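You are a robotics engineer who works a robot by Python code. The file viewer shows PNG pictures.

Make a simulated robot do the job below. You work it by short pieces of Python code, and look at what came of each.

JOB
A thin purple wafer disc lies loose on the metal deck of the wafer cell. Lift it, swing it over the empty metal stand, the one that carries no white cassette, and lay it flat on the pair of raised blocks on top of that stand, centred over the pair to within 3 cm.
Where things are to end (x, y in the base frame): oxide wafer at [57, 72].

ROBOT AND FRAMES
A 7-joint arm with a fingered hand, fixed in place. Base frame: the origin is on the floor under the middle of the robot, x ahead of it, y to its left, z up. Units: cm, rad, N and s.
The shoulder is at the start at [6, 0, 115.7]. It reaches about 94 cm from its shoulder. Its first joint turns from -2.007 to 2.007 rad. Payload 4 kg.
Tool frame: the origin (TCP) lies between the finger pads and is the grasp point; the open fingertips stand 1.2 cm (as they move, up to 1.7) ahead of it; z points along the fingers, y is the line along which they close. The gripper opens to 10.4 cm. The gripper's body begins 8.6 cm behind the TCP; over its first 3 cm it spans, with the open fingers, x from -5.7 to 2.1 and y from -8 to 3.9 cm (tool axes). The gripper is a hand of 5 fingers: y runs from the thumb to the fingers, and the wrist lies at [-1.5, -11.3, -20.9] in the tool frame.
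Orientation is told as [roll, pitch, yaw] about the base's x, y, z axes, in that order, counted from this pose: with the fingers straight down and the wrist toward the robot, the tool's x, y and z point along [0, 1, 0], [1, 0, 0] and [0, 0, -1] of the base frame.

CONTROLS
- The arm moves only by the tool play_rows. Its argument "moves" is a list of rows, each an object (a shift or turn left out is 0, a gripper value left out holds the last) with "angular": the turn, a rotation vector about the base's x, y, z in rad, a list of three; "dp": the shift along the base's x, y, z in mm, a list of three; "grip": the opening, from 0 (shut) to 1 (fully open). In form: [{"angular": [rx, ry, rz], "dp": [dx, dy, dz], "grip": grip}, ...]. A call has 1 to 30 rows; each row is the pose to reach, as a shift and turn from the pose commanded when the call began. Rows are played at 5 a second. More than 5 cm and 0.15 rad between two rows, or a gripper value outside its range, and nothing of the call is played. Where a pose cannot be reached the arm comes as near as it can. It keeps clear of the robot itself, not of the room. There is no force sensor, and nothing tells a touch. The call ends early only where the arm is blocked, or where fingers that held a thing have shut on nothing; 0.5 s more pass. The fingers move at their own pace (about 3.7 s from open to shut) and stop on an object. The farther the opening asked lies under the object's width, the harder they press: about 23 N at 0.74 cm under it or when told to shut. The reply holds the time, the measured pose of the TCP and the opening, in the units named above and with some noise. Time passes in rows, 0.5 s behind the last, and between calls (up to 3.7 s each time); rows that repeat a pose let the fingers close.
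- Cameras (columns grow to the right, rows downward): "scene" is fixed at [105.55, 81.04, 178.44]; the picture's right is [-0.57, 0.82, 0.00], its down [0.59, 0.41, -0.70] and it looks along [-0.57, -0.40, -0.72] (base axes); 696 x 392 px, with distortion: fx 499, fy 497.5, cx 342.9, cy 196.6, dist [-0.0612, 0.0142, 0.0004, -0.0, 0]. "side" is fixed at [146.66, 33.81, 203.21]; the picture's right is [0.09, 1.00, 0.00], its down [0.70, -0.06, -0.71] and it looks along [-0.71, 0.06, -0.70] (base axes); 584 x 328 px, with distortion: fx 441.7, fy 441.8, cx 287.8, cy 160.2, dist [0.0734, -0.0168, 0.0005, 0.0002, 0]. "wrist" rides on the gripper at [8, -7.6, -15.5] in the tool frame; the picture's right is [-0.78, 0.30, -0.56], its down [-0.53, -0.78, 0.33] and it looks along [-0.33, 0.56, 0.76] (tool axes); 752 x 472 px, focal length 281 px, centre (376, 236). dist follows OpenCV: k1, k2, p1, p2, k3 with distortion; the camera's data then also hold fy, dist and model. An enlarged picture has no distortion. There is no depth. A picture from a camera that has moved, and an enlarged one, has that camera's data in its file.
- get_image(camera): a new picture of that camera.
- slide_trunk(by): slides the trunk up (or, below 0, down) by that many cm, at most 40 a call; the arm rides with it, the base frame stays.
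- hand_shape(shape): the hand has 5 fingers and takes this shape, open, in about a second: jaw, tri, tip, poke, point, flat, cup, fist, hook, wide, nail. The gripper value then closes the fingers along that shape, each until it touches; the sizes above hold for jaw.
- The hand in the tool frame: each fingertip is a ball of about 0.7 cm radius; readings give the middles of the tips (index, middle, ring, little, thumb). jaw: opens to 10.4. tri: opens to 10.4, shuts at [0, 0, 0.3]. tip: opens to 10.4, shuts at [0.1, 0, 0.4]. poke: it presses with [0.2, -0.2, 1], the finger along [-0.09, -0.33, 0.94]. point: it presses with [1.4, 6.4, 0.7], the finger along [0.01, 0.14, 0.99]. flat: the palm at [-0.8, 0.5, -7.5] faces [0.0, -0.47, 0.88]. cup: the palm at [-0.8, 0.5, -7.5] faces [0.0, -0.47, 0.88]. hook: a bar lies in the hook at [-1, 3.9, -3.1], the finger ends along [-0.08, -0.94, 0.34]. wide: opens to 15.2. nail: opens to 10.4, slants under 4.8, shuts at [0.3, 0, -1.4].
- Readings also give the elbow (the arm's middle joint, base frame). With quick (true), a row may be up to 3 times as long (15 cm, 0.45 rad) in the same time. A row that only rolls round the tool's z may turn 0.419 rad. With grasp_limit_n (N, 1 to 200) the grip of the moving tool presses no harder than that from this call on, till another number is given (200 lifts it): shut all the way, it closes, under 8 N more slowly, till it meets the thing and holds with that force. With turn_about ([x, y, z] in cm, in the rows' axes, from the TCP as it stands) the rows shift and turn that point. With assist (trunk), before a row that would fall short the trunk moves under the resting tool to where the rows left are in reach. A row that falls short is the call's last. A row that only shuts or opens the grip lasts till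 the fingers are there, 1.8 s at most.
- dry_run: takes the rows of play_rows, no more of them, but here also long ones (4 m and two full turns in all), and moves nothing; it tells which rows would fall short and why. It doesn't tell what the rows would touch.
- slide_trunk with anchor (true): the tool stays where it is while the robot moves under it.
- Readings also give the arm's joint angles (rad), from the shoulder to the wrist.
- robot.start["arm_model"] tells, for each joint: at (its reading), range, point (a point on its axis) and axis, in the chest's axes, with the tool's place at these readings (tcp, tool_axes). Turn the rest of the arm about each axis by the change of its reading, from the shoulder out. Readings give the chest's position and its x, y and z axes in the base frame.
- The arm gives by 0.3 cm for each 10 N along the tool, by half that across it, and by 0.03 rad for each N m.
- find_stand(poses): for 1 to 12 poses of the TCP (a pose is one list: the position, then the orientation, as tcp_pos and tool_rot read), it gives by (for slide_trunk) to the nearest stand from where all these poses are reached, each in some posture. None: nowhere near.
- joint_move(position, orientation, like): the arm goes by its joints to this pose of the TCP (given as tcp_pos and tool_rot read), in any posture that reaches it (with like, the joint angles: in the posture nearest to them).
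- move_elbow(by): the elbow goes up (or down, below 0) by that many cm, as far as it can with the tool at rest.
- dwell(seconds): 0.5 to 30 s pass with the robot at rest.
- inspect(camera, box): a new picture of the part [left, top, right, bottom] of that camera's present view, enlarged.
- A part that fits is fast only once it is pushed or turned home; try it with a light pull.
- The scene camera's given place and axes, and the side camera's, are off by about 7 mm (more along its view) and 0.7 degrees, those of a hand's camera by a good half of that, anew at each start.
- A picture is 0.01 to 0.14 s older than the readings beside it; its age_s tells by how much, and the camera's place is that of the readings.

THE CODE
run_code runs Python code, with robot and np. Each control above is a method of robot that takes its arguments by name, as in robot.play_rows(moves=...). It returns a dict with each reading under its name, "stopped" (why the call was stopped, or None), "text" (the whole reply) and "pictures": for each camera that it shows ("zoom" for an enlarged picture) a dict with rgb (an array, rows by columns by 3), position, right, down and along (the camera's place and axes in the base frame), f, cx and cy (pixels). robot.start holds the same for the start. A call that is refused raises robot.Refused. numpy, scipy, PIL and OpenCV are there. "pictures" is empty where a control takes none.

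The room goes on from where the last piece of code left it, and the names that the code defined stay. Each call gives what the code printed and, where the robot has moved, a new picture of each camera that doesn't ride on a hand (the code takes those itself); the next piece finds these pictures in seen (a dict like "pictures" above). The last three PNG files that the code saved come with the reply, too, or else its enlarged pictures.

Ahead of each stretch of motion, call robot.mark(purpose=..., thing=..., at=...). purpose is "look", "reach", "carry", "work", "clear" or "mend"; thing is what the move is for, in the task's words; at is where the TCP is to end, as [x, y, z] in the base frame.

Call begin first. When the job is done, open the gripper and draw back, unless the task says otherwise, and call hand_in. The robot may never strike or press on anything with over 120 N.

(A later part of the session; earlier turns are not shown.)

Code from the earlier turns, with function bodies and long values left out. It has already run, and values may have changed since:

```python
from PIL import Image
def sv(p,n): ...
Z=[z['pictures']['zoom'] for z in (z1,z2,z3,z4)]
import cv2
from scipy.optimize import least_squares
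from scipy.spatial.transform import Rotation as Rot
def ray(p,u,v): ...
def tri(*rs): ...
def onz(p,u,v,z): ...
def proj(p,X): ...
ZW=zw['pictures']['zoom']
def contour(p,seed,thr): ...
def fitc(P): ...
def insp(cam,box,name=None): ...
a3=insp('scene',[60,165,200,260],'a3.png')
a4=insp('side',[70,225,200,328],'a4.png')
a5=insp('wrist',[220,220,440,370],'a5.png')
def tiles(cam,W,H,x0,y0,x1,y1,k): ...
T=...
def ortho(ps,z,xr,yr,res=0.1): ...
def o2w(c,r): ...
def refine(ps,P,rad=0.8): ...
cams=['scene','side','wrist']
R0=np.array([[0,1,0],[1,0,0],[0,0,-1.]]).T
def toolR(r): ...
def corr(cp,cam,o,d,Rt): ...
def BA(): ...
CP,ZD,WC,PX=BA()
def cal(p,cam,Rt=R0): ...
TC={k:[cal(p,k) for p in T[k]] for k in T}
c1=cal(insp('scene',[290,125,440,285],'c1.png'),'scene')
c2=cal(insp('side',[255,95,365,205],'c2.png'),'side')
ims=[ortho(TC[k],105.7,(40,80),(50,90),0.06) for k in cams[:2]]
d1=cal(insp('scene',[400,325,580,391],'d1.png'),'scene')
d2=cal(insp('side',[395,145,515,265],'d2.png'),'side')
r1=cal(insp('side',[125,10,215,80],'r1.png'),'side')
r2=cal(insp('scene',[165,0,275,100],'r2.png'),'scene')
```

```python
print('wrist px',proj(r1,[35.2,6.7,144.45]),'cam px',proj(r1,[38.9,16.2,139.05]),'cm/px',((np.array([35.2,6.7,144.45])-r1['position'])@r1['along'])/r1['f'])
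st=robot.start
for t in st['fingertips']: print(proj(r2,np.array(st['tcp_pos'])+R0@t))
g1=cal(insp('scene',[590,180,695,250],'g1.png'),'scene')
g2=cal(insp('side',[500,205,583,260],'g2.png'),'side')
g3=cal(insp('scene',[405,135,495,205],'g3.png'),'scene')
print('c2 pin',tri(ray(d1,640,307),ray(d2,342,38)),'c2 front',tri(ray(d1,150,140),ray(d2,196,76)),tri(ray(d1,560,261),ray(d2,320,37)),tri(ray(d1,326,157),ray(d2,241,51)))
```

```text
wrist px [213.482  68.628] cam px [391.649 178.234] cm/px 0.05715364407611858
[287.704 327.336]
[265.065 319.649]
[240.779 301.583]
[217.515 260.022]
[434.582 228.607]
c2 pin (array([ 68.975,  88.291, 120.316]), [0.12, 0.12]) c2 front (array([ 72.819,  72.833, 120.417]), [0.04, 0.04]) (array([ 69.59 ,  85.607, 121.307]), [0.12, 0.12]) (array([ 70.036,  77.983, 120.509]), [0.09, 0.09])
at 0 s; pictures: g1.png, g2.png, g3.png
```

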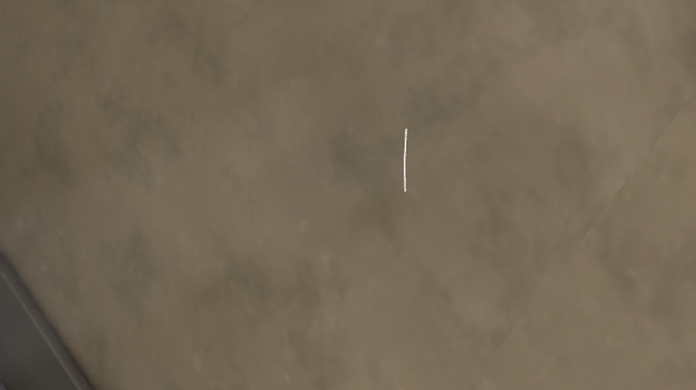

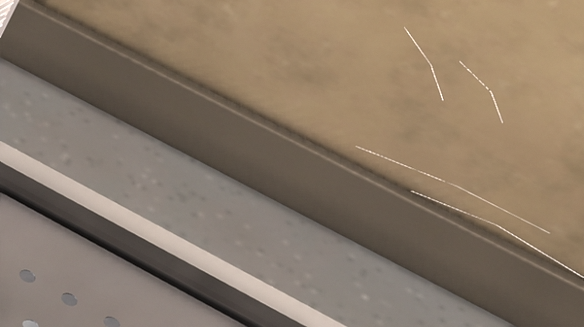

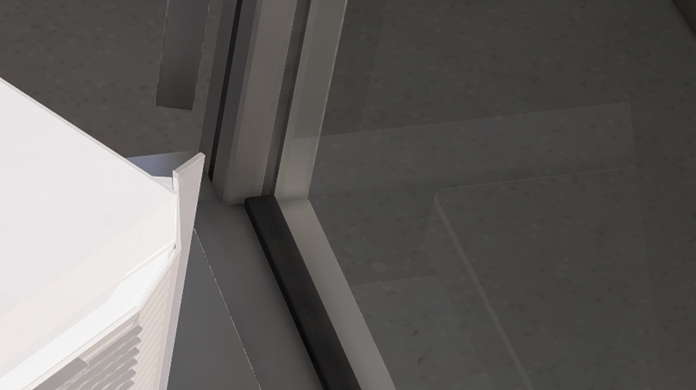

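```python
def rr(cam,P):
    o=TC[cam][0]['position'];d=np.array(P)-o;return o,d/np.linalg.norm(d)
for a,b in [((22.7,92.5),(13.3,111.7)),((32.5,92.9),(25.3,106.2))]:
    X,e=tri(rr('scene',[*a,85.2]),rr('side',[*b,85.2]));print(X,e,X[1]-X[0])
f1=insp('side',[135,92,185,140]);f2=insp('scene',[175,48,255,98])
def draw(p,pts,name,r=None,sc=1):
    im=p['rgb'].copy()
    if sc!=1: im=cv2.resize(im,None,fx=sc,fy=sc,interpolation=cv2.INTER_CUBIC)
    for P in pts:
        u,v=(proj(p,P)+0.5)*sc-0.5
        rad=2 if r is None else int(r*sc*p['f']/((np.array(P)-p['position'])@p['along']))
        cv2.circle(im,(int(round(u)),int(round(v))),abs(rad),(255,255,0),1)
    Image.fromarray(im).save(name)
tips=[np.array(st['tcp_pos'])+R0@t for t in st['fingertips']]
draw(cal(f1,'side'),tips,'f1.png',0.7);draw(cal(f2,'scene'),tips,'f2.png',0.7)
f3=insp('wrist',[300,190,480,400]);draw(cal(f3,'wrist'),tips,'f3.png',0.7)
```

```text
[ 54.25   87.986 120.917] [0.21, 0.21] 33.736304842148996
[ 53.848  89.322 112.572] [0.14, 0.14] 35.47409516612425
at 0 s; pictures: f1.png, f2.png, f3.png
```

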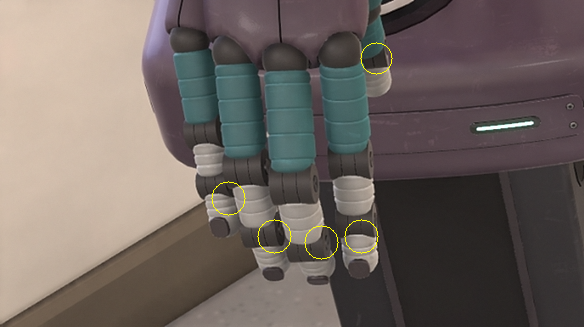

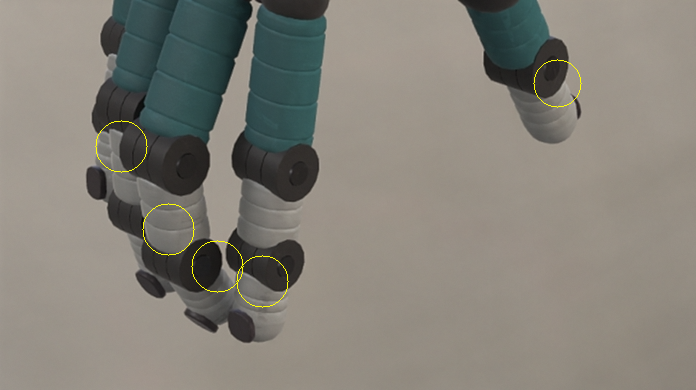

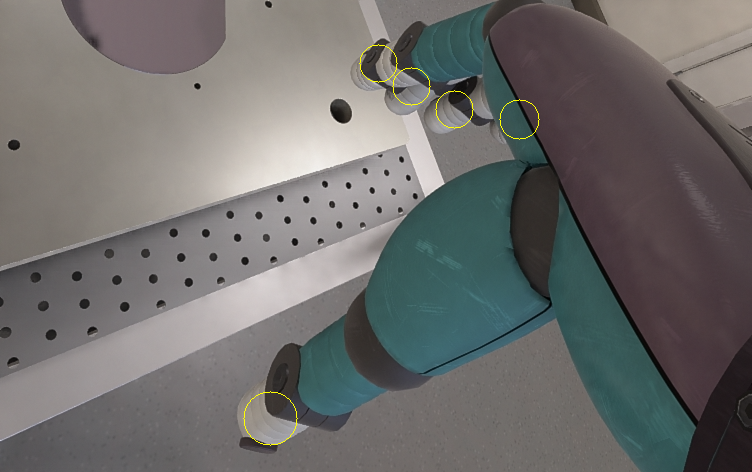

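```python
KNOWN=[]
for cam,p,l in [('side',f1,{0:(362,259),1:(319,264),2:(273,259),3:(226,219),4:(377,81)}),('scene',f2,{0:(257,317),1:(213,304),4:(551,118)}),('wrist',f3,{0:(369,72),1:(403,96),2:(444,116),4:(263,415)})]:
    for i,uv in l.items(): KNOWN.append((cam,tips[i],*ray(p,*uv),R0,0.1))
CP,ZD,WC,PX=BA();print(CP,ZD,WC)
for n in PX:
    if n[0] in 'bt': print(n,PX[n])
draw(cal(f1,'side'),tips,'f1.png',0.7);draw(cal(f2,'scene'),tips,'f2.png',0.7);draw(cal(f3,'wrist'),tips,'f3.png',0.7)
rs=[robot.get_image(camera='side') for _ in range(8)]
print(rs[0].keys())
if 'tcp_pos' in rs[0]:
    print(np.mean([r['tcp_pos'] for r in rs],0),np.std([r['tcp_pos'] for r in rs],0),np.std([r['fingertips'] for r in rs],0))
```

```text
cost 21.89759882001868 407 sd z,wc [0.108 0.093 0.096]
{'scene': array([ 0.061, -0.176,  0.736, -0.   ,  0.006,  0.009]), 'side': array([ 0.578, -0.199,  0.224, -0.006, -0.007,  0.002]), 'wrist': array([ 0.412, -0.522, -0.868,  0.004,  0.001, -0.002])} 91.98906397598863 [71.018 16.387]
b1 [ 56.819  74.152 107.801]
b2 [ 58.113  76.023 107.689]
b3 [ 59.262  72.177 107.526]
b4 [ 52.58   68.747 107.677]
b5 [ 53.865  70.651 107.525]
b6 [ 56.624  68.635 107.682]
t1 [ 55.938  64.114 106.639]
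t2 [ 59.405  59.747 106.685]
t3 [ 60.922  62.096 106.671]
t4 [ 66.708  69.717 106.67 ]
dict_keys(['stopped', 'text', 'taken', 'pictures'])
at 0 s; pictures: f1.png, f2.png, f3.png
```

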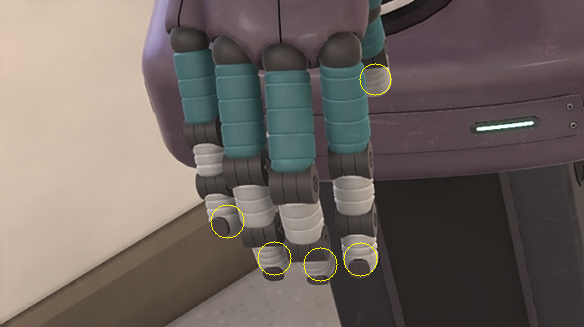

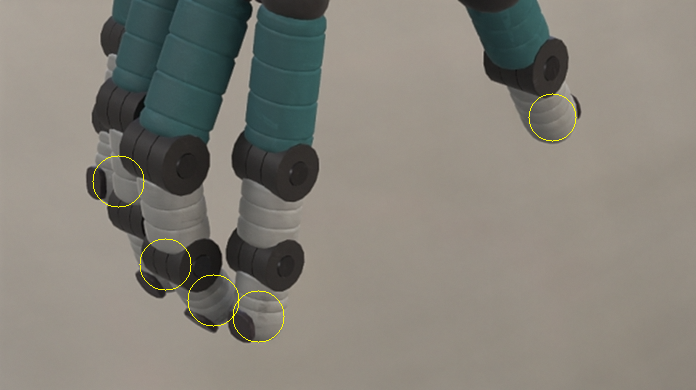

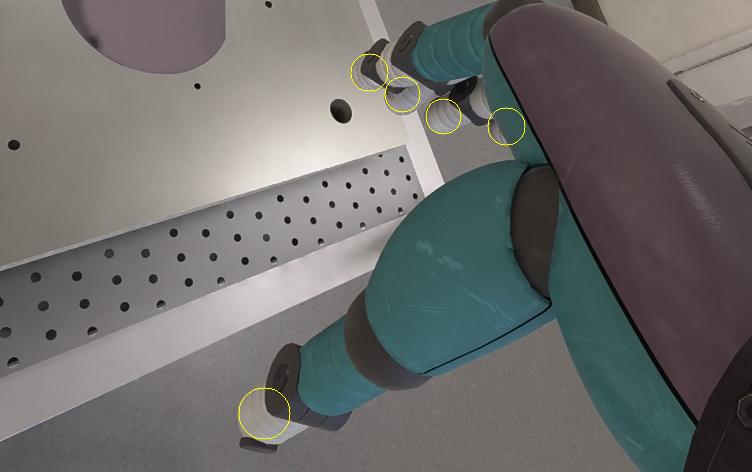

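```python
def recal():
    global TC
    TC={k:[cal(p,k.rstrip('2')) for p in T[k]] for k in T}
recal()
def grid(im,xr,yr,res,step=2):
    im=im.copy()
    for x in range(int(xr[0]),int(xr[1])+1):
        for y in range(int(yr[0]),int(yr[1])+1):
            if x%step==0 and y%step==0: cv2.circle(im,(int((yr[1]-y)/res),int((xr[1]-x)/res)),1 if (x%10 or y%10) else 3,(0,255,255),-1)
    return im
xr,yr=(46,66),(58,82)
Image.fromarray(np.hstack([grid(ortho([cal(Z[2],'scene')],107.6,xr,yr,0.035),xr,yr,0.035),grid(ortho([cal(Z[4],'side')],107.6,xr,yr,0.035),xr,yr,0.035)])).save('st.png')
xr,yr=(36,80),(34,92)
Image.fromarray(np.hstack([grid(ortho(TC[k],121.3,xr,yr,0.08),xr,yr,0.08) for k in cams[:2]])).save('ca.png')
c1=cal(insp('scene',[290,125,440,285]),'scene');c2=cal(insp('side',[255,95,365,205]),'side')
for n,a,b in [('c1 top front R',(222,107),(212,133)),('c1 top front L',(376,222),(385,146)),('c1 pin R',(399,34),(264,33)),('c1 pin L',(489,92),(353,38)),('c1 back R',(367,37),(249,43)),('c1 back L',(480,108),(363,51)),('post base',(498,112),(211,89)),('door foot',(472,69),(149,68))]:
    print(n,tri(ray(c1,*a),ray(c2,*b)))
A3,A4,A5=cal(a3,'scene'),cal(a4,'side'),cal(a5,'wrist')
print('corner hole',tri(ray(A3,217,195),ray(A4,151,156)),tri(ray(A3,266,180),ray(A4,172,130)))
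E=np.array([onz(A3,690,140,ZD),onz(A5,605,107,ZD),onz(A5,0,291,ZD),onz(A4,205,125,ZD),onz(A4,360,3,ZD)]);print(E,E[:,0]+E[:,1])
E=np.array([onz(A5,0,450,86.2),onz(A5,590,213,86.2),onz(A5,155,470,86.2),onz(A5,555,287,86.2)]);print(E,E[:,0]+E[:,1])
for cam,p,a,b in [('scene',Z[0],(232,139),(187,229)),('side',Z[1],(162,175),(198,246)),('wrist',ZW,(477,191),(478,282))]:
    print(onz(cal(p,cam),*a,ZD),onz(cal(p,cam),*b,ZD))
```

```text
c1 top front R (array([ 56.117,  39.584, 120.486]), [0.01, 0.01])
c1 top front L (array([ 60.007,  55.145, 121.36 ]), [0.21, 0.21])
c1 pin R (array([ 42.309,  45.929, 121.106]), [0.02, 0.02])
c1 pin L (array([ 44.132,  54.724, 121.176]), [0.05, 0.05])
c1 back R (array([ 44.163,  44.24 , 121.325]), [0.05, 0.05])
c1 back L (array([ 46.612,  55.284, 121.599]), [0.07, 0.07])
post base (array([11.892, 42.438, 88.328]), [0.08, 0.08])
door foot (array([ 2.488, 34.392, 84.456]), [0.25, 0.25])
corner hole (array([ 72.38 , -19.205,  86.314]), [0.01, 0.01]) (array([ 69.761, -17.814,  86.333]), [0.04, 0.04])
[[ 54.982   6.305  91.989]
 [ 73.307 -12.427  91.989]
 [ 45.114  15.637  91.989]
 [ 73.19  -12.482  91.989]
 [ 60.599  -0.138  91.989]] [61.286 60.88  60.75  60.708 60.461]
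[[ 39.503  11.39   86.2  ]
 [ 68.298 -17.41   86.2  ]
 [ 41.226   4.057  86.2  ]
 [ 61.529 -16.3    86.2  ]] [50.893 50.888 45.283 45.229]
[71.552  8.994 91.989] [76.73  11.647 91.989]
[71.362  8.961 91.989] [76.711 11.563 91.989]
[76.768 11.506 91.989] [71.474  8.888 91.989]
at 0 s; pictures: st.png, ca.png
```

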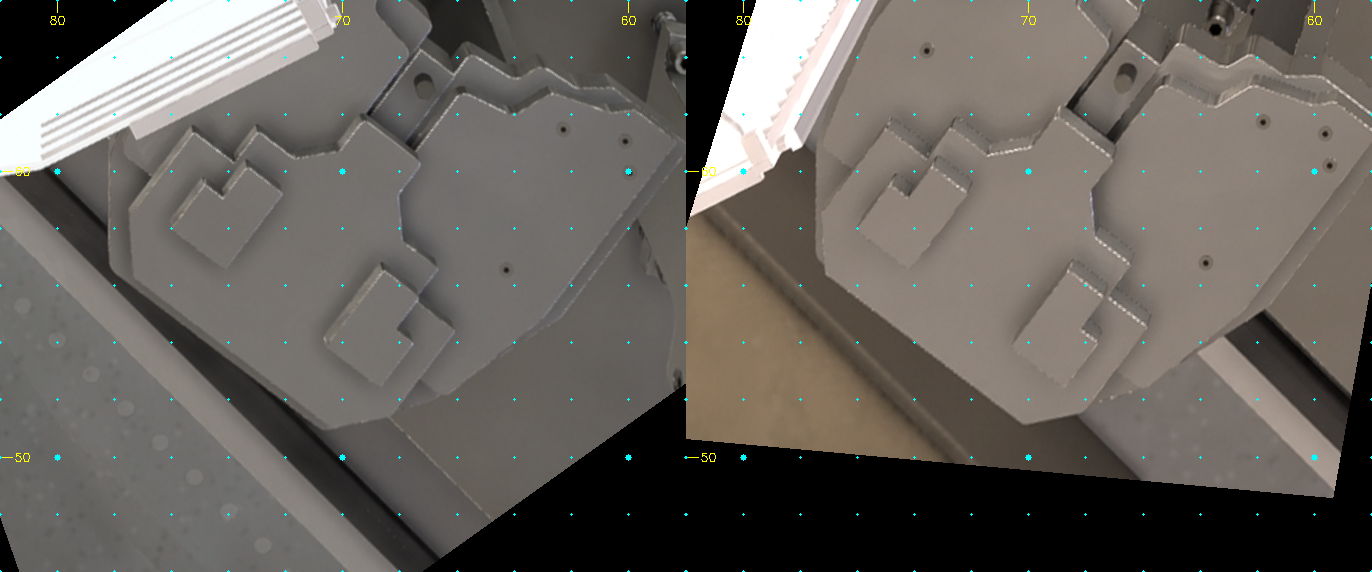

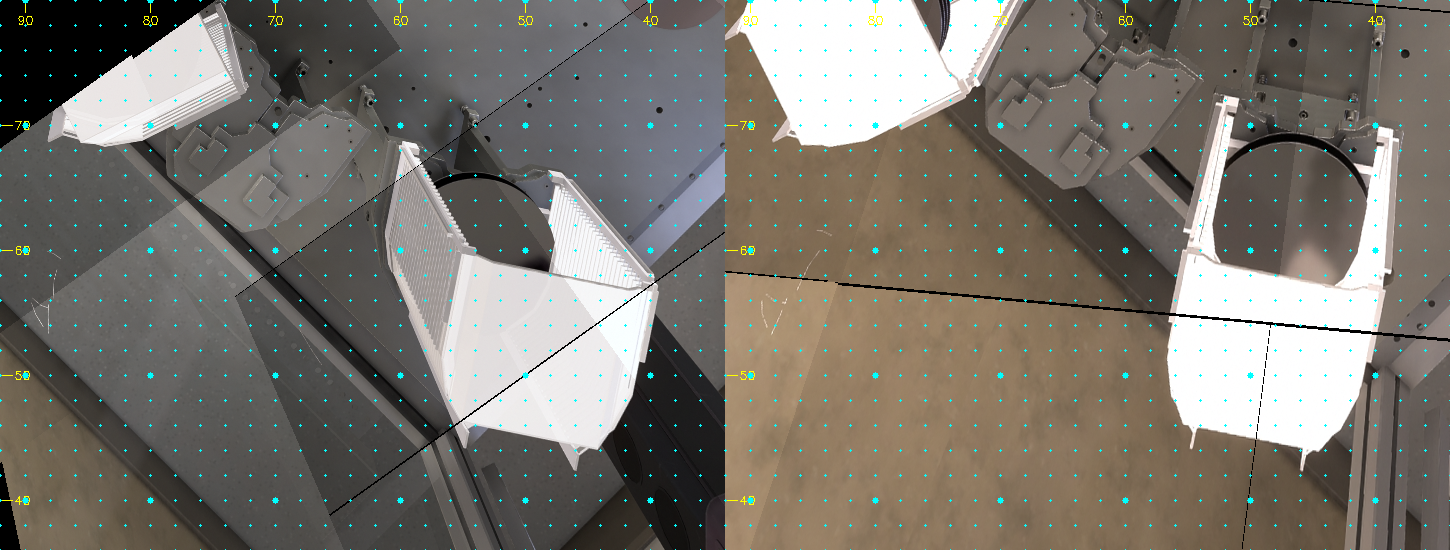

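```python
AM=robot.start['arm_model'];q0=np.array(AM['at']);RNG=np.array(AM['range']);PT=np.array(AM['point']);AX=np.array(AM['axis']);AX/=np.linalg.norm(AX,axis=1)[:,None]
def fk(q,cz=115.65):
    R=np.eye(3);t=np.zeros(3);pts=[]
    for i in range(7):
        pts.append(R@PT[i]+t)
        Ri=Rot.from_rotvec(AX[i]*(q[i]-q0[i])).as_matrix()
        t=t+R@(PT[i]-Ri@PT[i]);R=R@Ri
    c=np.array([0.06,0.02,cz])
    return R@np.array(AM['tcp'])+t+c,R@np.array(AM['tool_axes']).T,np.array(pts)+c
F1,F2=cal(f1,'side'),cal(f2,'scene');r2=cal(insp('scene',[165,0,275,100]),'scene')
def tool(P): return R0.T@(P-np.array(st['tcp_pos']))
for n,a,b in [('iMCP',(342,50),(303,183)),('iPIP',(350,163),(295,272)),('iDIP',(357,222),(291,319)),('mMCP',(287,62),(263,175)),('mPIP',(293,186),(240,267)),('mDIP',(312,243),(247,318))]:
    X,e=tri(ray(F1,*a),ray(r2,*b));print(n,tool(X),e)
def sdpoly(P,poly):
    P=np.atleast_2d(P)[:,:2];a=poly;b=np.roll(poly,-1,0);ab=b-a
    t=np.clip(np.einsum('nij,ij->ni',P[:,None]-a,ab)/(ab**2).sum(1),0,1)
    d=np.linalg.norm(P[:,None]-a-t[...,None]*ab,axis=2).min(1)
    cr=ab[:,0]*(P[:,None,1]-a[:,1])-ab[:,1]*(P[:,None,0]-a[:,0])
    ins=(cr>=0).all(1)|(cr<=0).all(1)
    return np.where(ins,-d,d)
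def sdprism(P,poly,z0,z1):
    d=sdpoly(P,poly);h=np.maximum(P[:,2]-z1,z0-P[:,2])
    return np.where((d<0)&(h<0),np.maximum(d,h),np.hypot(np.maximum(d,0),np.maximum(h,0)))
def hull(l): return cv2.convexHull(np.array(l,np.float32))[:,0,:].astype(float)
CAS1=hull([(57.5,39),(60.5,55.3),(51.5,56.8),(48,56.3),(44.1,54.8),(42.2,45.9),(44,43.8),(48,41.2)])
STAND=hull([(51.0,70.4),(51.4,68.3),(52.4,66.0),(55.3,61.9),(61,57.5),(63,60),(71.5,71),(66,75.6),(60.5,77.8),(56.6,77.4)])
CC=np.array([98.3,39.5])
def rotabout(poly,a): return (poly-CC)@np.array([[np.cos(a),np.sin(a)],[-np.sin(a),np.cos(a)]])+CC
ST1=rotabout(STAND,np.radians(25));CAS2=hull([(72.5,72.3),(68.4,82),(68.6,88.3),(77,92.5),(84,88),(87,79.5)])
print(ST1)
s2=np.sqrt(.5)
def sw(s,w): return ((s-w)*s2,(s+w)*s2)
DECK=hull([sw(43,-61),sw(43,18.4),sw(122,18.4),sw(122,-61)]);SHEET=hull([sw(32,-72),sw(32,27),sw(170,27),sw(170,-72)])
POSTL=hull([sw(30,18),sw(30,27),sw(40,27),sw(40,18)]);POSTR=hull([sw(30,-64),sw(30,-73),sw(39,-73),sw(39,-64)])
def obst(P):
    return {'glass':24.3-(P[:,1]-P[:,0])*s2,'cas1':sdprism(P,CAS1,105,121.6),'st1':sdprism(P,ST1,104.5,107.2),'stand':sdprism(P,STAND,105,107.15),'cas2':sdprism(P,CAS2,105,122),
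     'deck':sdprism(P,DECK,80,92),'sheet':sdprism(P,SHEET,0,86.4),'postL':sdprism(P,POSTL,0,250),'postR':sdprism(P,POSTR,0,250)}
def seg(a,b,r,n,name): return [(name,*(np.array(a)+(np.array(b)-a)*t),r) for t in np.linspace(0,1,n)]
WR=np.array([-1.5,-11.3,-20.9]);A7=np.array([0,.6,.8])
def handmodel(g=0.0):
    h=g/2
    S=seg(WR,WR,4.1,1,'wrist')+seg(WR,WR+9.5*A7,3.6,5,'flange')+seg([8.4,-8.2,-16.4],[8.4,-8.2,-16.4],2.2,1,'cam')+seg([1.5,-7,-15],[8,-8.5,-17],1.2,4,'brk')
    for x in (-4,-1.7,0.5): S+=seg([x,-3.5,-11.2],[x,2,-7.8],1.7,4,'palm')
    for x,dz in ((0.6,0),(-1.1,0),(-2.7,-0.4),(-4.2,-1.6)):
        S+=seg([x,0.72+h,0.4+dz],[x,2.4+h*.8,-1.2+dz],0.8,3,'fing')+seg([x,2.4+h*.8,-1.2+dz],[x,3.6+h*.6,-3.4+dz],0.9,3,'fing')+seg([x,3.6+h*.6,-3.4+dz],[x,2.5,-7.3],0.9,3,'fing')
    S+=seg([0,-0.75-h,0.3],[0,-3.3-h*.5,-4],0.9,4,'thumb')+seg([0,-3.3-h*.5,-4],[0,-3,-9],1.6,3,'thumb')
    return [s[0] for s in S],np.array([s[1:] for s in S])
def clear(p,R,g=0.0,elbow=None,sh=None,extra=None):
    nm,S=handmodel(g);P=S[:,:3]@R.T+p;r=S[:,3]
    if elbow is not None:
        w=p+R@WR;F=np.array([w+(elbow-w)*t for t in np.linspace(0.1,1,9)]+[elbow+(sh-elbow)*t for t in np.linspace(0,1,8)])
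        P=np.r_[P,F];r=np.r_[r,np.linspace(4.1,5.2,9),np.full(8,5.8)];nm=nm+['fore']*9+['upper']*8
    if extra is not None:
        P=np.r_[P,extra@R.T+p];r=np.r_[r,np.zeros(len(extra))];nm=nm+['wafer']*len(extra)
    out={}
    for k,d in obst(P).items():
        d=d-r;i=d.argmin();out[k]=(round(float(d[i]),2),nm[i])
    return out
def palmup(psi,th=0,rho=0):
    # heading psi, pitch down th, roll rho (camera side up), degrees
    B=np.array([[0,-1,0],[0,0,-1],[1,0,0.]]).T
    return Rot.from_euler('ZYX',[psi,th,-rho],degrees=True).as_matrix()@B
PC=np.array([56.45,71.4])
out=[]
for th in (0,10,20):
  for rho in (0,15):
    best=[]
    for psi in range(20,65,3):
      for be in range(140,240,10):
        c=PC+np.array([-1.1,-0.4])
        p=np.r_[c+6.2*np.array([np.cos(np.radians(be)),np.sin(np.radians(be))]),107.6];R=palmup(psi,th,rho);w=p+R@WR
        sh=np.array([6,0,w[2]]);L=np.linalg.norm(w-sh)
        if L>69.3: continue
        el=(w+sh)/2+[0,0,np.sqrt(35**2-L*L/4)]
        cl=clear(p,R,0.5,el,sh)
        best.append((min(cl['glass'][0],cl['cas1'][0],cl['st1'][0]),psi,be,round(L,1),cl['glass'],cl['cas1'],cl['st1'],cl['stand']))
    best.sort(reverse=True)
    print(th,rho)
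    for b in best[:5]: print('   ',b)
```

```text
iMCP [ 1.144  2.997 -7.958] [0.01, 0.01]
iPIP [ 0.712  4.338 -3.386] [0.02, 0.02]
iDIP [ 0.618  5.162 -0.983] [0.04, 0.04]
mMCP [-0.855  3.796 -8.118] [0.01, 0.01]
mPIP [-1.209  6.218 -3.911] [0.01, 0.01]
mDIP [-0.928  6.721 -1.301] [0.07, 0.07]
[[42.373 47.515]
 [43.623 45.781]
 [45.501 44.119]
 [49.862 41.629]
 [56.888 40.05 ]
 [57.644 43.161]
 [60.698 56.723]
 [53.77  58.567]
 [47.855 58.237]
 [44.49  56.226]]
0 0
    (0.84, 29, 220, np.float64(63.6), (1.39, 'wrist'), (0.84, 'cam'), (4.18, 'palm'), (-0.01, 'fing'))
    (0.82, 26, 230, np.float64(63.9), (1.45, 'wrist'), (0.82, 'cam'), (3.54, 'palm'), (-0.38, 'fing'))
    (0.73, 32, 210, np.float64(63.4), (1.37, 'wrist'), (0.73, 'cam'), (4.83, 'palm'), (0.18, 'fing'))
    (0.47, 35, 190, np.float64(64.3), (0.47, 'wrist'), (0.95, 'cam'), (6.48, 'palm'), (0.4, 'fing'))
    (0.46, 35, 200, np.float64(63.5), (1.41, 'wrist'), (0.46, 'cam'), (5.44, 'palm'), (0.32, 'fing'))
0 15
    (0.71, 32, 230, np.float64(64.1), (0.71, 'wrist'), (0.71, 'cam'), (2.22, 'palm'), (-0.45, 'fing'))
    (0.66, 35, 220, np.float64(63.7), (0.66, 'wrist'), (0.78, 'cam'), (2.87, 'palm'), (-0.11, 'fing'))
    (0.64, 38, 210, np.float64(63.5), (0.64, 'wrist'), (0.72, 'cam'), (3.54, 'palm'), (0.07, 'fing'))
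    (0.54, 53, 140, np.float64(67.3), (1.54, 'wrist'), (0.54, 'cam'), (7.82, 'palm'), (0.84, 'fing'))
    (0.52, 50, 150, np.float64(66.7), (0.61, 'wrist'), (0.52, 'cam'), (7.56, 'palm'), (0.89, 'fing'))
10 0
    (0.45, 20, 230, np.float64(67.1), (0.45, 'wrist'), (1.11, 'cam'), (4.4, 'palm'), (-0.24, 'fing'))
    (0.41, 26, 220, np.float64(66.1), (1.11, 'wrist'), (0.41, 'cam'), (4.61, 'palm'), (0.19, 'fing'))
    (0.37, 29, 210, np.float64(66.0), (0.95, 'wrist'), (0.37, 'cam'), (5.27, 'palm'), (0.38, 'fing'))
    (0.32, 23, 230, np.float64(66.4), (1.31, 'wrist'), (0.32, 'cam'), (3.98, 'palm'), (-0.19, 'fing'))
    (0.23, 23, 220, np.float64(66.8), (0.23, 'wrist'), (1.22, 'cam'), (5.03, 'palm'), (0.23, 'fing'))
10 15
    (1.23, 56, 140, np.float64(69.0), (2.24, 'wrist'), (1.23, 'cam'), (7.82, 'palm'), (0.51, 'fing'))
    (1.0, 53, 150, np.float64(68.3), (1.42, 'wrist'), (1.0, 'cam'), (7.37, 'palm'), (0.79, 'fing'))
    (0.98, 59, 140, np.float64(68.7), (2.94, 'fing'), (0.98, 'cam'), (7.53, 'palm'), (0.3, 'fing'))
    (0.77, 62, 140, np.float64(68.4), (3.07, 'fing'), (0.77, 'cam'), (7.29, 'palm'), (0.09, 'fing'))
    (0.74, 50, 160, np.float64(67.7), (0.79, 'wrist'), (0.74, 'cam'), (6.86, 'palm'), (0.79, 'fing'))
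20 0
    (-0.47, 26, 210, np.float64(68.8), (0.98, 'wrist'), (-0.47, 'cam'), (5.78, 'palm'), (0.59, 'fing'))
    (-0.49, 32, 190, np.float64(69.2), (0.57, 'wrist'), (-0.49, 'cam'), (7.04, 'palm'), (0.76, 'fing'))
    (-0.51, 23, 220, np.float64(68.9), (1.29, 'wrist'), (-0.51, 'cam'), (5.13, 'palm'), (0.41, 'fing'))
    (-0.55, 29, 200, np.float64(68.9), (0.72, 'wrist'), (-0.55, 'cam'), (6.43, 'palm'), (0.71, 'fing'))
    (-0.61, 38, 180, np.float64(69.2), (1.34, 'wrist'), (-0.61, 'cam'), (7.18, 'palm'), (0.65, 'fing'))
20 15
    (1.35, 59, 160, np.float64(69.2), (3.15, 'wrist'), (1.35, 'cam'), (6.14, 'palm'), (0.56, 'fing'))
    (1.22, 62, 160, np.float64(69.0), (3.71, 'fing'), (1.22, 'cam'), (5.92, 'palm'), (0.45, 'fing'))
    (1.1, 50, 170, np.float64(69.2), (1.1, 'wrist'), (1.23, 'cam'), (6.12, 'palm'), (0.77, 'fing'))
    (0.87, 53, 170, np.float64(68.8), (1.96, 'wrist'), (0.87, 'cam'), (5.79, 'palm'), (0.71, 'fing'))
    (0.7, 47, 180, np.float64(68.7), (0.94, 'wrist'), (0.7, 'cam'), (5.56, 'palm'), (0.37, 'fing'))
at 0 s; pictures: 106_zoom.png
```

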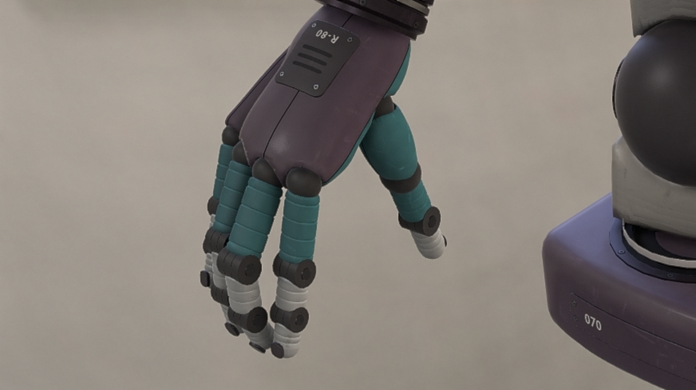

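```python
from scipy.optimize import minimize
FULL={c:cal(insp(c,b),c) for c,b in [('scene',[0,0,696,392]),('side',[0,0,584,328])]}
SC=cal({**robot.start['pictures']['scene']},'scene');SD=cal({**robot.start['pictures']['side']},'side')
print('right door',onz(SC,55,200,86),onz(SC,0,175,86),onz(SD,45,290,86),onz(SD,0,300,86))
print('left door',onz(SD,255,102,86),onz(SD,218,57,86))
BACK=np.array([-0.79,0.61])
def rawclear(p,R,g=0.5):
    nm,S=handmodel(g);P=S[:,:3]@R.T+p
    return {k:(d-S[:,3]).min() for k,d in obst(P).items()}
def pose(x,r):
    c=x[:2];be=np.radians(x[2]*10)
    return np.r_[c+r*np.array([np.cos(be),np.sin(be)]),107.6],palmup(x[3]*10,x[4]*10,x[5]*10)
for tilt in (0.1,6,12):
  for x0,r in (([56,72,14.5,4.6,0,0,0],5.9),([55.5,70.6,22,2.8,0,0,0],6.4)):
    def con(x):
        p,R=pose(x,r);cl=rawclear(p,R);w=p+R@WR
        return np.array([cl['glass']-x[6],cl['cas1']-x[6],cl['st1']-x[6],cl['stand']-0.6,69.3-np.hypot(w[0]-6,w[1]),1.7-np.linalg.norm(x[:2]-[56.7,71.7]),0.7-(x[:2]-PC)@BACK,0.9+(x[:2]-PC)@BACK,(tilt/10)**2-x[4]**2-x[5]**2])
    s=minimize(lambda x:-x[6],x0,constraints={'type':'ineq','fun':con},method='SLSQP')
    p,R=pose(s.x,r);print(tilt,s.x,p,p+R@WR,con(s.x))
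```

```text
right door [ 75.379 -31.646  86.   ] [ 78.55  -52.381  86.   ] [ 76.831 -32.186  86.   ] [ 78.925 -44.141  86.   ]
left door [-7.141 31.803 86.   ] [-45.046  14.818  86.   ]
0.1 [56.336 72.4   14.233  4.336 -0.008  0.006  0.88 ] [ 51.666  76.006 107.6  ] [ 35.422  62.744 118.87 ] [ 0.    -0.     5.646  0.931  0.     0.911 -0.     1.6   -0.   ]
0.1 [55.191 70.917 20.487  3.299 -0.005 -0.009  1.076] [ 49.385  68.225 107.6  ] [ 31.039  58.085 118.886] [ 0.     0.     4.187  0.     6.048  0.    -0.     1.6   -0.   ]
6 [56.766 72.956 14.232  4.687 -0.283  0.529  1.064] [ 52.096  76.562 107.6  ] [ 35.599  62.661 117.667] [ 0.     0.     5.404  0.743 -0.     0.442 -0.     1.6   -0.   ]
6 [55.214 70.874 20.909  2.915  0.008 -0.6    1.37 ] [ 49.622  67.762 107.6  ] [ 31.232  57.861 119.026] [ 0.    -0.     3.99  -0.     6.177 -0.     0.045  1.555 -0.   ]
12 [56.822 73.029 14.233  5.092 -0.176  1.187  1.306] [ 52.152  76.635 107.6  ] [ 35.831  62.551 117.701] [ 0.    -0.     6.29   0.328  0.     0.366  0.     1.6   -0.   ]
12 [55.246 70.819 21.121  2.595  0.029 -1.2    1.694] [ 49.772  67.503 107.6  ] [ 31.418  57.59  119.072] [ 0.    -0.     3.867  0.     6.35  -0.     0.103  1.497 -0.   ]
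at 0 s; pictures: 107_zoom.png, 108_zoom.png
```

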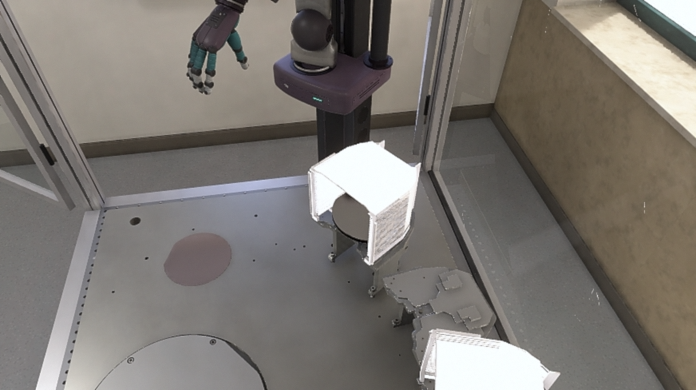

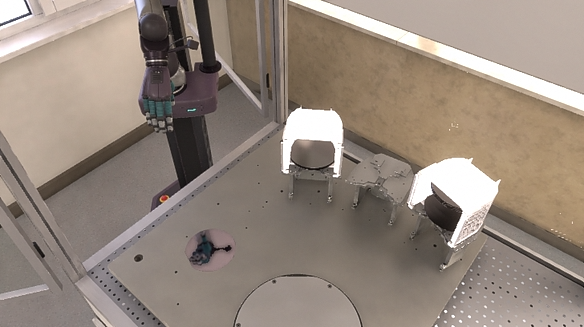

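```python
def rpy(R): return Rot.from_matrix(R@R0.T).as_euler('xyz')
def ik(p,R,qi,cz=115.65,q3=None):
    def f(q):
        pp,RR,_=fk(q,cz);r=np.r_[pp-p,20*Rot.from_matrix(RR@R.T).as_rotvec(),0.01*(q-qi)]
        return r if q3 is None else np.r_[r,5*(q[2]-q3)]
    s=least_squares(f,np.clip(qi,RNG[:,0]+1e-3,RNG[:,1]-1e-3),bounds=(RNG[:,0],RNG[:,1]),max_nfev=60)
    return s.x,np.linalg.norm(s.fun[:6])
poses={'pick45':(np.array([54.8,0.2,92]),palmup(45)),'pick20':(np.array([53.3,2.6,92]),palmup(20)),'mid':(np.array([58,35,130]),palmup(30)),'above':(np.array([49.6,67.8,128]),palmup(29,0,-5)),'place':(np.array([49.6,67.8,107.7]),palmup(29,0,-5))}
for n,(p,R) in poses.items():
    print(n,rpy(R))
    for q3 in (-0.8,0,0.8):
        sols=[]
        for q5,q6,q7 in ((1.5,1,1.5),(1.5,-1,1.5),(-1.5,1,-1.5),(-1.5,-1,-1.5)):
            w=p+R@WR
            q,e=ik(p,R,np.array([-np.arctan2(w[1],w[0]-6),0.8,q3,1.5,q5,q6,q7]),q3=q3)
            if e<0.05 and not any(np.allclose(q,s,atol=0.05) for s in sols): sols.append(q);print('   ',q,fk(q)[2][3])
```

```text
solution.py:74: UserWarning: Gimbal lock detected. Setting third angle to zero since it is not possible to uniquely determine all angles.
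pick45 [2.356 1.571 0.   ]
    [-0.306  1.165 -0.8    2.005  2.107  1.457  0.544] [ 36.649   9.61  129.502]
    [-0.306  1.165 -0.8    2.005 -1.035 -1.457 -2.598] [ 36.651   9.594 129.509]
    [ 0.388  0.901 -0.     2.005  1.785  0.853  0.289] [ 31.383 -10.475 137.388]
    [ 0.389  0.901  0.     2.005 -1.357 -0.853 -2.853] [ 31.381 -10.489 137.384]
    [1.082 1.164 0.8   2.005 1.352 0.207 0.292] [ 21.069 -28.473 129.477]
    [ 1.083  1.165  0.8    2.005 -1.792 -0.207 -2.848] [ 21.06  -28.485 129.462]
pick20 [2.793 1.571 0.   ]
    [-0.678  1.168 -0.8    2.257  2.672  1.255  0.746] [ 31.058  20.124 129.411]
    [-0.678  1.168 -0.8    2.257 -0.47  -1.255 -2.396] [ 31.067  20.107 129.419]
    [ 0.113  0.866 -0.     2.257  2.673  0.908  0.01 ] [ 32.475  -3.099 138.346]
    [ 0.905  1.168  0.8    2.258 -0.097 -0.682  2.152] [ 25.874 -25.4   129.374]
mid [2.618 1.571 0.   ]
    [-1.303  0.309 -0.8    1.579 -2.826 -0.427 -0.11 ] [  8.786  10.161 149.018]
    [-0.663  0.234  0.002  1.579  2.862 -0.424  0.341] [ 12.365   4.891 149.719]
    [-0.664  0.234  0.     1.58  -0.275  0.423 -2.805] [ 12.357   4.895 149.72 ]
    [-0.025  0.309  0.8    1.579  2.37  -0.516  0.688] [ 16.602   0.167 149.016]
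    [-0.024  0.309  0.8    1.58  -0.772  0.516 -2.454] [ 16.603   0.162 149.015]
above [-1.571  1.484  2.077]
    [-1.362  1.023 -0.8    0.52   0.236  0.893 -2.488] [ 12.169  29.143 133.924]
    [-1.164  0.953  0.     0.519  2.549 -0.926  0.878] [ 17.267  26.114 135.968]
    [-1.164  0.952  0.     0.52  -0.593  0.925 -2.264] [ 17.272  26.107 135.976]
    [-0.966  1.023  0.8    0.52   1.793 -1.074  0.998] [ 22.972  24.494 133.922]
    [-0.966  1.023  0.8    0.52  -1.349  1.074 -2.143] [ 22.982  24.486 133.923]
place [-1.571  1.484  2.077]
    [-1.473  1.2   -0.8    0.874  0.213  0.457 -2.347] [  9.175  32.383 128.381]
    [-1.164  1.08   0.     0.873  2.176 -0.574  1.375] [ 18.194  28.272 132.183]
    [-1.164  1.08   0.     0.874 -0.966  0.574 -1.767] [ 18.202  28.267 132.187]
    [-0.855  1.2    0.8    0.874  1.427 -0.871  1.479] [ 27.382  24.541 128.384]
    [-0.855  1.2    0.8    0.874 -1.715  0.871 -1.662] [ 27.39   24.535 128.383]
at 0 s; pictures: none, as the robot has not moved
```

```python
import warnings;warnings.filterwarnings('ignore')
from scipy.spatial.transform import Slerp
CMD={'p':np.array(st['tcp_pos'],float),'R':R0.copy(),'g':1.0}
def mkrows(ps):
    return [{'dp':[float(v) for v in (p-CMD['p'])*10],'angular':[float(v) for v in Rot.from_matrix(R@CMD['R'].T).as_rotvec()],'grip':float(g)} for p,R,g in ps]
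N=np.array([s2,s2,0]);TT=np.array([s2,-s2,0]);UP=np.array([0,0,1.])
for n,a,b in [('inail',(358,269),(241,327)),('mnail',(317,280),(201,320)),('mnail tip',(318,284),(213,330))]:
    X,e=tri(ray(F1,*a),ray(F2,*b));print(n,tool(X),e)
TI=np.array([0.58,5.85,0.31]);TH=np.array([0.02,-5.92,0.21])
RS=toolR([0,0,np.radians(-45)])@Rot.from_euler('y',-14,degrees=True).as_matrix()
d=RS@(TI-TH);RS=Rot.from_rotvec(np.cross(d,[d[0],d[1],0])/(d@d)).as_matrix()@RS
print([RS@t for t in st['fingertips']],rpy(RS))
MID=RS@(TI+TH)/2
P_touch=np.r_[WC,ZD+0.07+0.7]-MID-0.2*TT+0.5*N
print(P_touch)
seq=[(P_touch+3*UP,RS,1),(P_touch,RS,1),(P_touch-16.3*N,RS,1),(P_touch-20*N+6*UP,RS,1),(np.array([51,-3.6,95]),palmup(45,10),.3),(np.array([54.8,0.2,92]),palmup(45),.3),(np.array([55,2,100]),palmup(45),0),
 (np.array([55,18,112]),palmup(30),0),(np.array([52,32,127]),palmup(20),0),(np.array([50,50,129]),palmup(25),0),(np.array([49.6,67.8,127]),palmup(29,0,-5),0),(np.array([49.6,67.8,107.7]),palmup(29,0,-5),0)]
r=robot.dry_run(moves=mkrows(seq));print({k:v for k,v in r.items()})
```

```text
inail [0.519 6.423 0.361] [0.0, 0.0]
mnail [-1.221  6.356  0.859] [0.01, 0.01]
mnail tip [-1.332  5.976  1.409] [0.0, 0.0]
[array([ 4.458, -3.798, -0.331]), array([ 3.406, -4.997, -0.016]), array([ 2.24 , -6.097,  0.835]), array([ 1.357, -6.58 ,  2.997]), array([-4.176,  4.146, -0.327])] [-0.243 -0.02  -0.785]
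[71.089 16.7   93.084]
{'stopped': None, 'text': 'every row is in reach\nfingertips at the last pose, as now bent (base frame): [[49.8, 67.8, 102.0], [49.0, 69.3, 102.0], [47.9, 70.6, 102.2], [45.5, 71.0, 102.5], [49.9, 67.4, 113.7]]', 'every row is in reach': '', 'fingertips at the last pose, as now bent (base frame)': [[49.8, 67.8, 102.0], [49.0, 69.3, 102.0], [47.9, 70.6, 102.2], [45.5, 71.0, 102.5], [49.9, 67.4, 113.7]], 'pictures': {}}
at 0 s; pictures: scene, side
```

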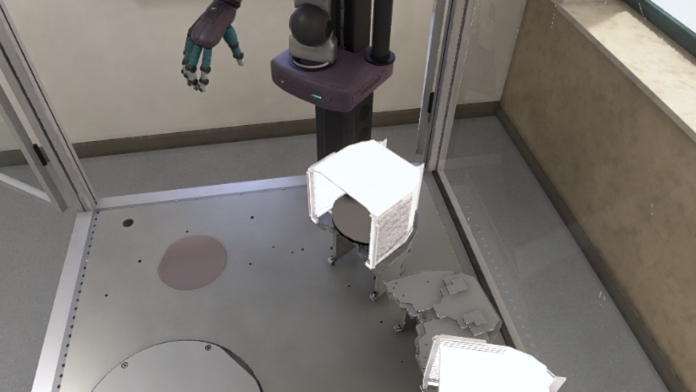

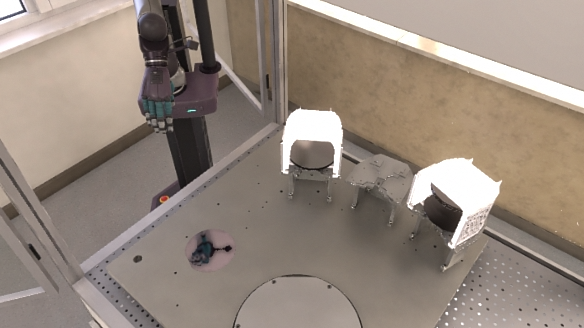

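```python
from scipy.interpolate import PchipInterpolator
from scipy.spatial.transform import RotationSpline
def path(way,v=3.0,w=0.11,nmin=3):
    way=[(CMD['p'],CMD['R'],CMD['g'])]+list(way)
    P=np.array([a[0] for a in way]);Rs=Rot.from_matrix(np.array([a[1] for a in way]));G=np.array([a[2] for a in way],float)
    L=np.maximum(np.maximum(np.linalg.norm(np.diff(P,axis=0),axis=1)/v,(Rs[1:]*Rs[:-1].inv()).magnitude()/w),1e-3)
    u=np.r_[0,np.cumsum(L)]
    Q=Rs.as_quat()
    for i in range(1,len(Q)):
        if Q[i]@Q[i-1]<0: Q[i]*=-1
    fp=PchipInterpolator(u,P);fq=PchipInterpolator(u,Q);fg=PchipInterpolator(u,G)
    uu=np.linspace(0,u[-1],600);RR=Rot.from_quat(fq(uu))
    ss=np.r_[0,np.cumsum(np.maximum(np.linalg.norm(np.diff(fp(uu),axis=0),axis=1)/v,(RR[1:]*RR[:-1].inv()).magnitude()/w)+1e-9)]
    n=nmin
    while True:
        k=np.arange(n)+0.5;sp=np.minimum(1,np.minimum(k,n-k)/3.0)
        if sp.sum()>=ss[-1]: break
        n+=1
    t=np.interp(np.cumsum(sp)/sp.sum()*ss[-1],ss,uu)
    return [(fp(x),Rot.from_quat(fq(x)).as_matrix(),float(np.clip(fg(x),0,1))) for x in t]
LOG=[]
def play(ps,**kw):
    global LAST
    for i in range(0,len(ps),30):
        ch=ps[i:i+30]
        LAST=robot.play_rows(moves=mkrows(ch),**kw);LOG.append(LAST)
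        CMD.update(p=np.array(ch[-1][0]),R=ch[-1][1],g=ch[-1][2])
        print(LAST['text']);print('cmd',CMD['p'],'err',np.array(LAST['tcp_pos'])-CMD['p'],Rot.from_matrix(toolR(LAST['tool_rot'])@CMD['R'].T).as_rotvec())
        if LAST['stopped']: print('STOPPED',LAST['stopped']);break
    return LAST
RS=toolR([0,0,np.radians(-45)])@Rot.from_euler('y',-21,degrees=True).as_matrix()
d=RS@(TI-TH);RS=Rot.from_rotvec(np.cross(d,[d[0],d[1],0])/(d@d)).as_matrix()@RS
MID=RS@(TI+TH)/2
P_touch=np.r_[WC,ZD+0.07+0.7]-MID-0.2*TT+0.4*N
goal=P_touch+1.5*UP
ps=path([(P_touch+[-3,-1,9],toolR(rpy(RS)*0.85),1),(goal,RS,1)],v=3.5)
print(len(ps))
robot.mark(purpose='reach',thing='purple wafer',at=[float(x) for x in P_touch])
play(ps)
w1=robot.get_image(camera='wrist')['pictures']['wrist'];sv(w1,'w1.png')
```

```text
15
time_s: 4.3
tcp_pos: [71.14, 16.63, 94.6]
tool_rot: [-0.368, -0.03, -0.784]
finger_gap: 10.36
shape: jaw
fingertips: [[0.56, 5.83, 0.32], [-1.06, 5.94, 0.4], [-2.82, 5.91, -0.04], [-4.28, 5.67, -1.91], [0.03, -5.89, 0.21]]
joint angles: [-0.471, 1.312, -0.082, 0.552, -0.684, 1.405, 1.274]
elbow: [36.32, 15.49, 124.56]
joints allow a turn about the tool's z of: [0.175, -2.094]
trunk travel left (down, up): [-73.7, 25.3]
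chest position: [0.1, 0.22, 115.69]
chest axes: [[1.0, 0.0, -0.0022], [0.0, 1.0, -0.0016], [0.0022, 0.0016, 1.0]]
cmd [71.046 16.66  94.61 ] err [ 0.094 -0.03  -0.01 ] [-0.005 -0.002  0.001]
at 4 s; pictures: scene, side, w1.png
```

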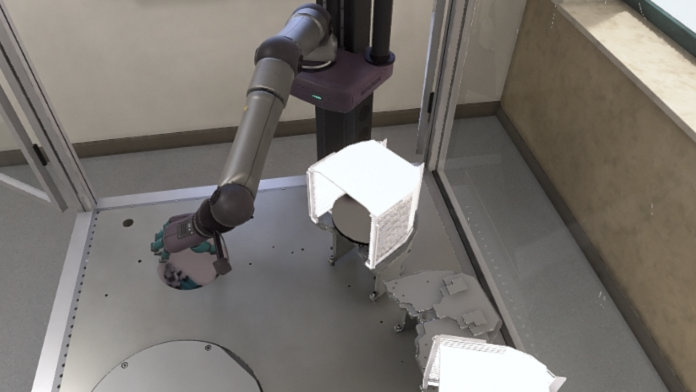

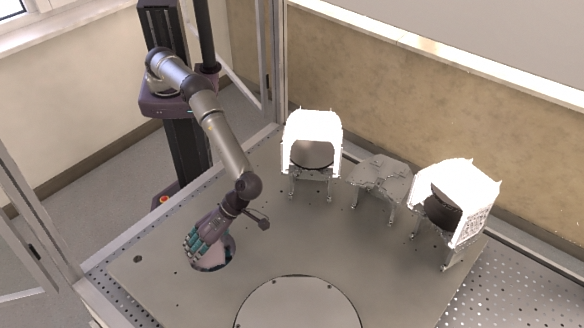

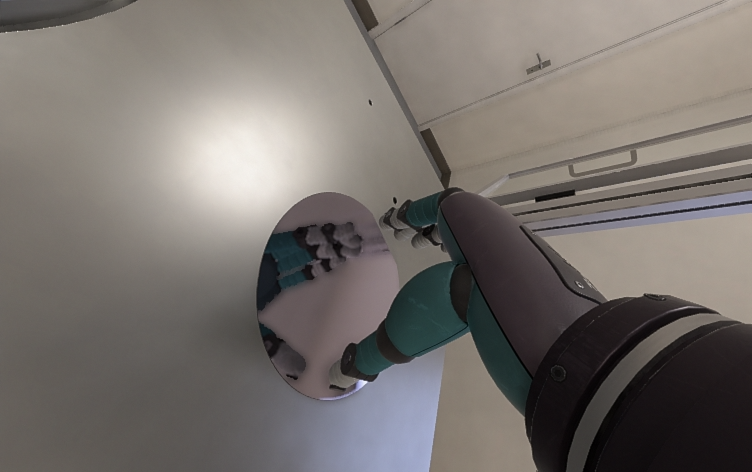

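```python
def now(): return np.array(LAST['tcp_pos']),toolR(LAST['tool_rot'])
p,R=now()
u1=insp('wrist',[235,180,425,415]);U1=cal(u1,'wrist',R)
ang=np.radians(np.arange(-38,270,8))
rim=np.c_[WC[0]+7.5*np.cos(ang),WC[1]+7.5*np.sin(ang),np.full(len(ang),ZD+0.07)]
draw(U1,list(rim)+[PX['h2']],'u1.png',sc=2)
u2=cal(insp('scene',[145,175,265,295]),'scene');u3=cal(insp('side',[175,165,280,275]),'side')
tp=[p+R@t for t in LAST['fingertips']]+[p+R@WR,p+R@np.array([8.4,-8.2,-16.4])]
draw(u2,tp,'u2.png',0.7,2);draw(u3,tp,'u3.png',0.7,2)
```

```text
at 4 s; pictures: u1.png, u2.png, u3.png
```

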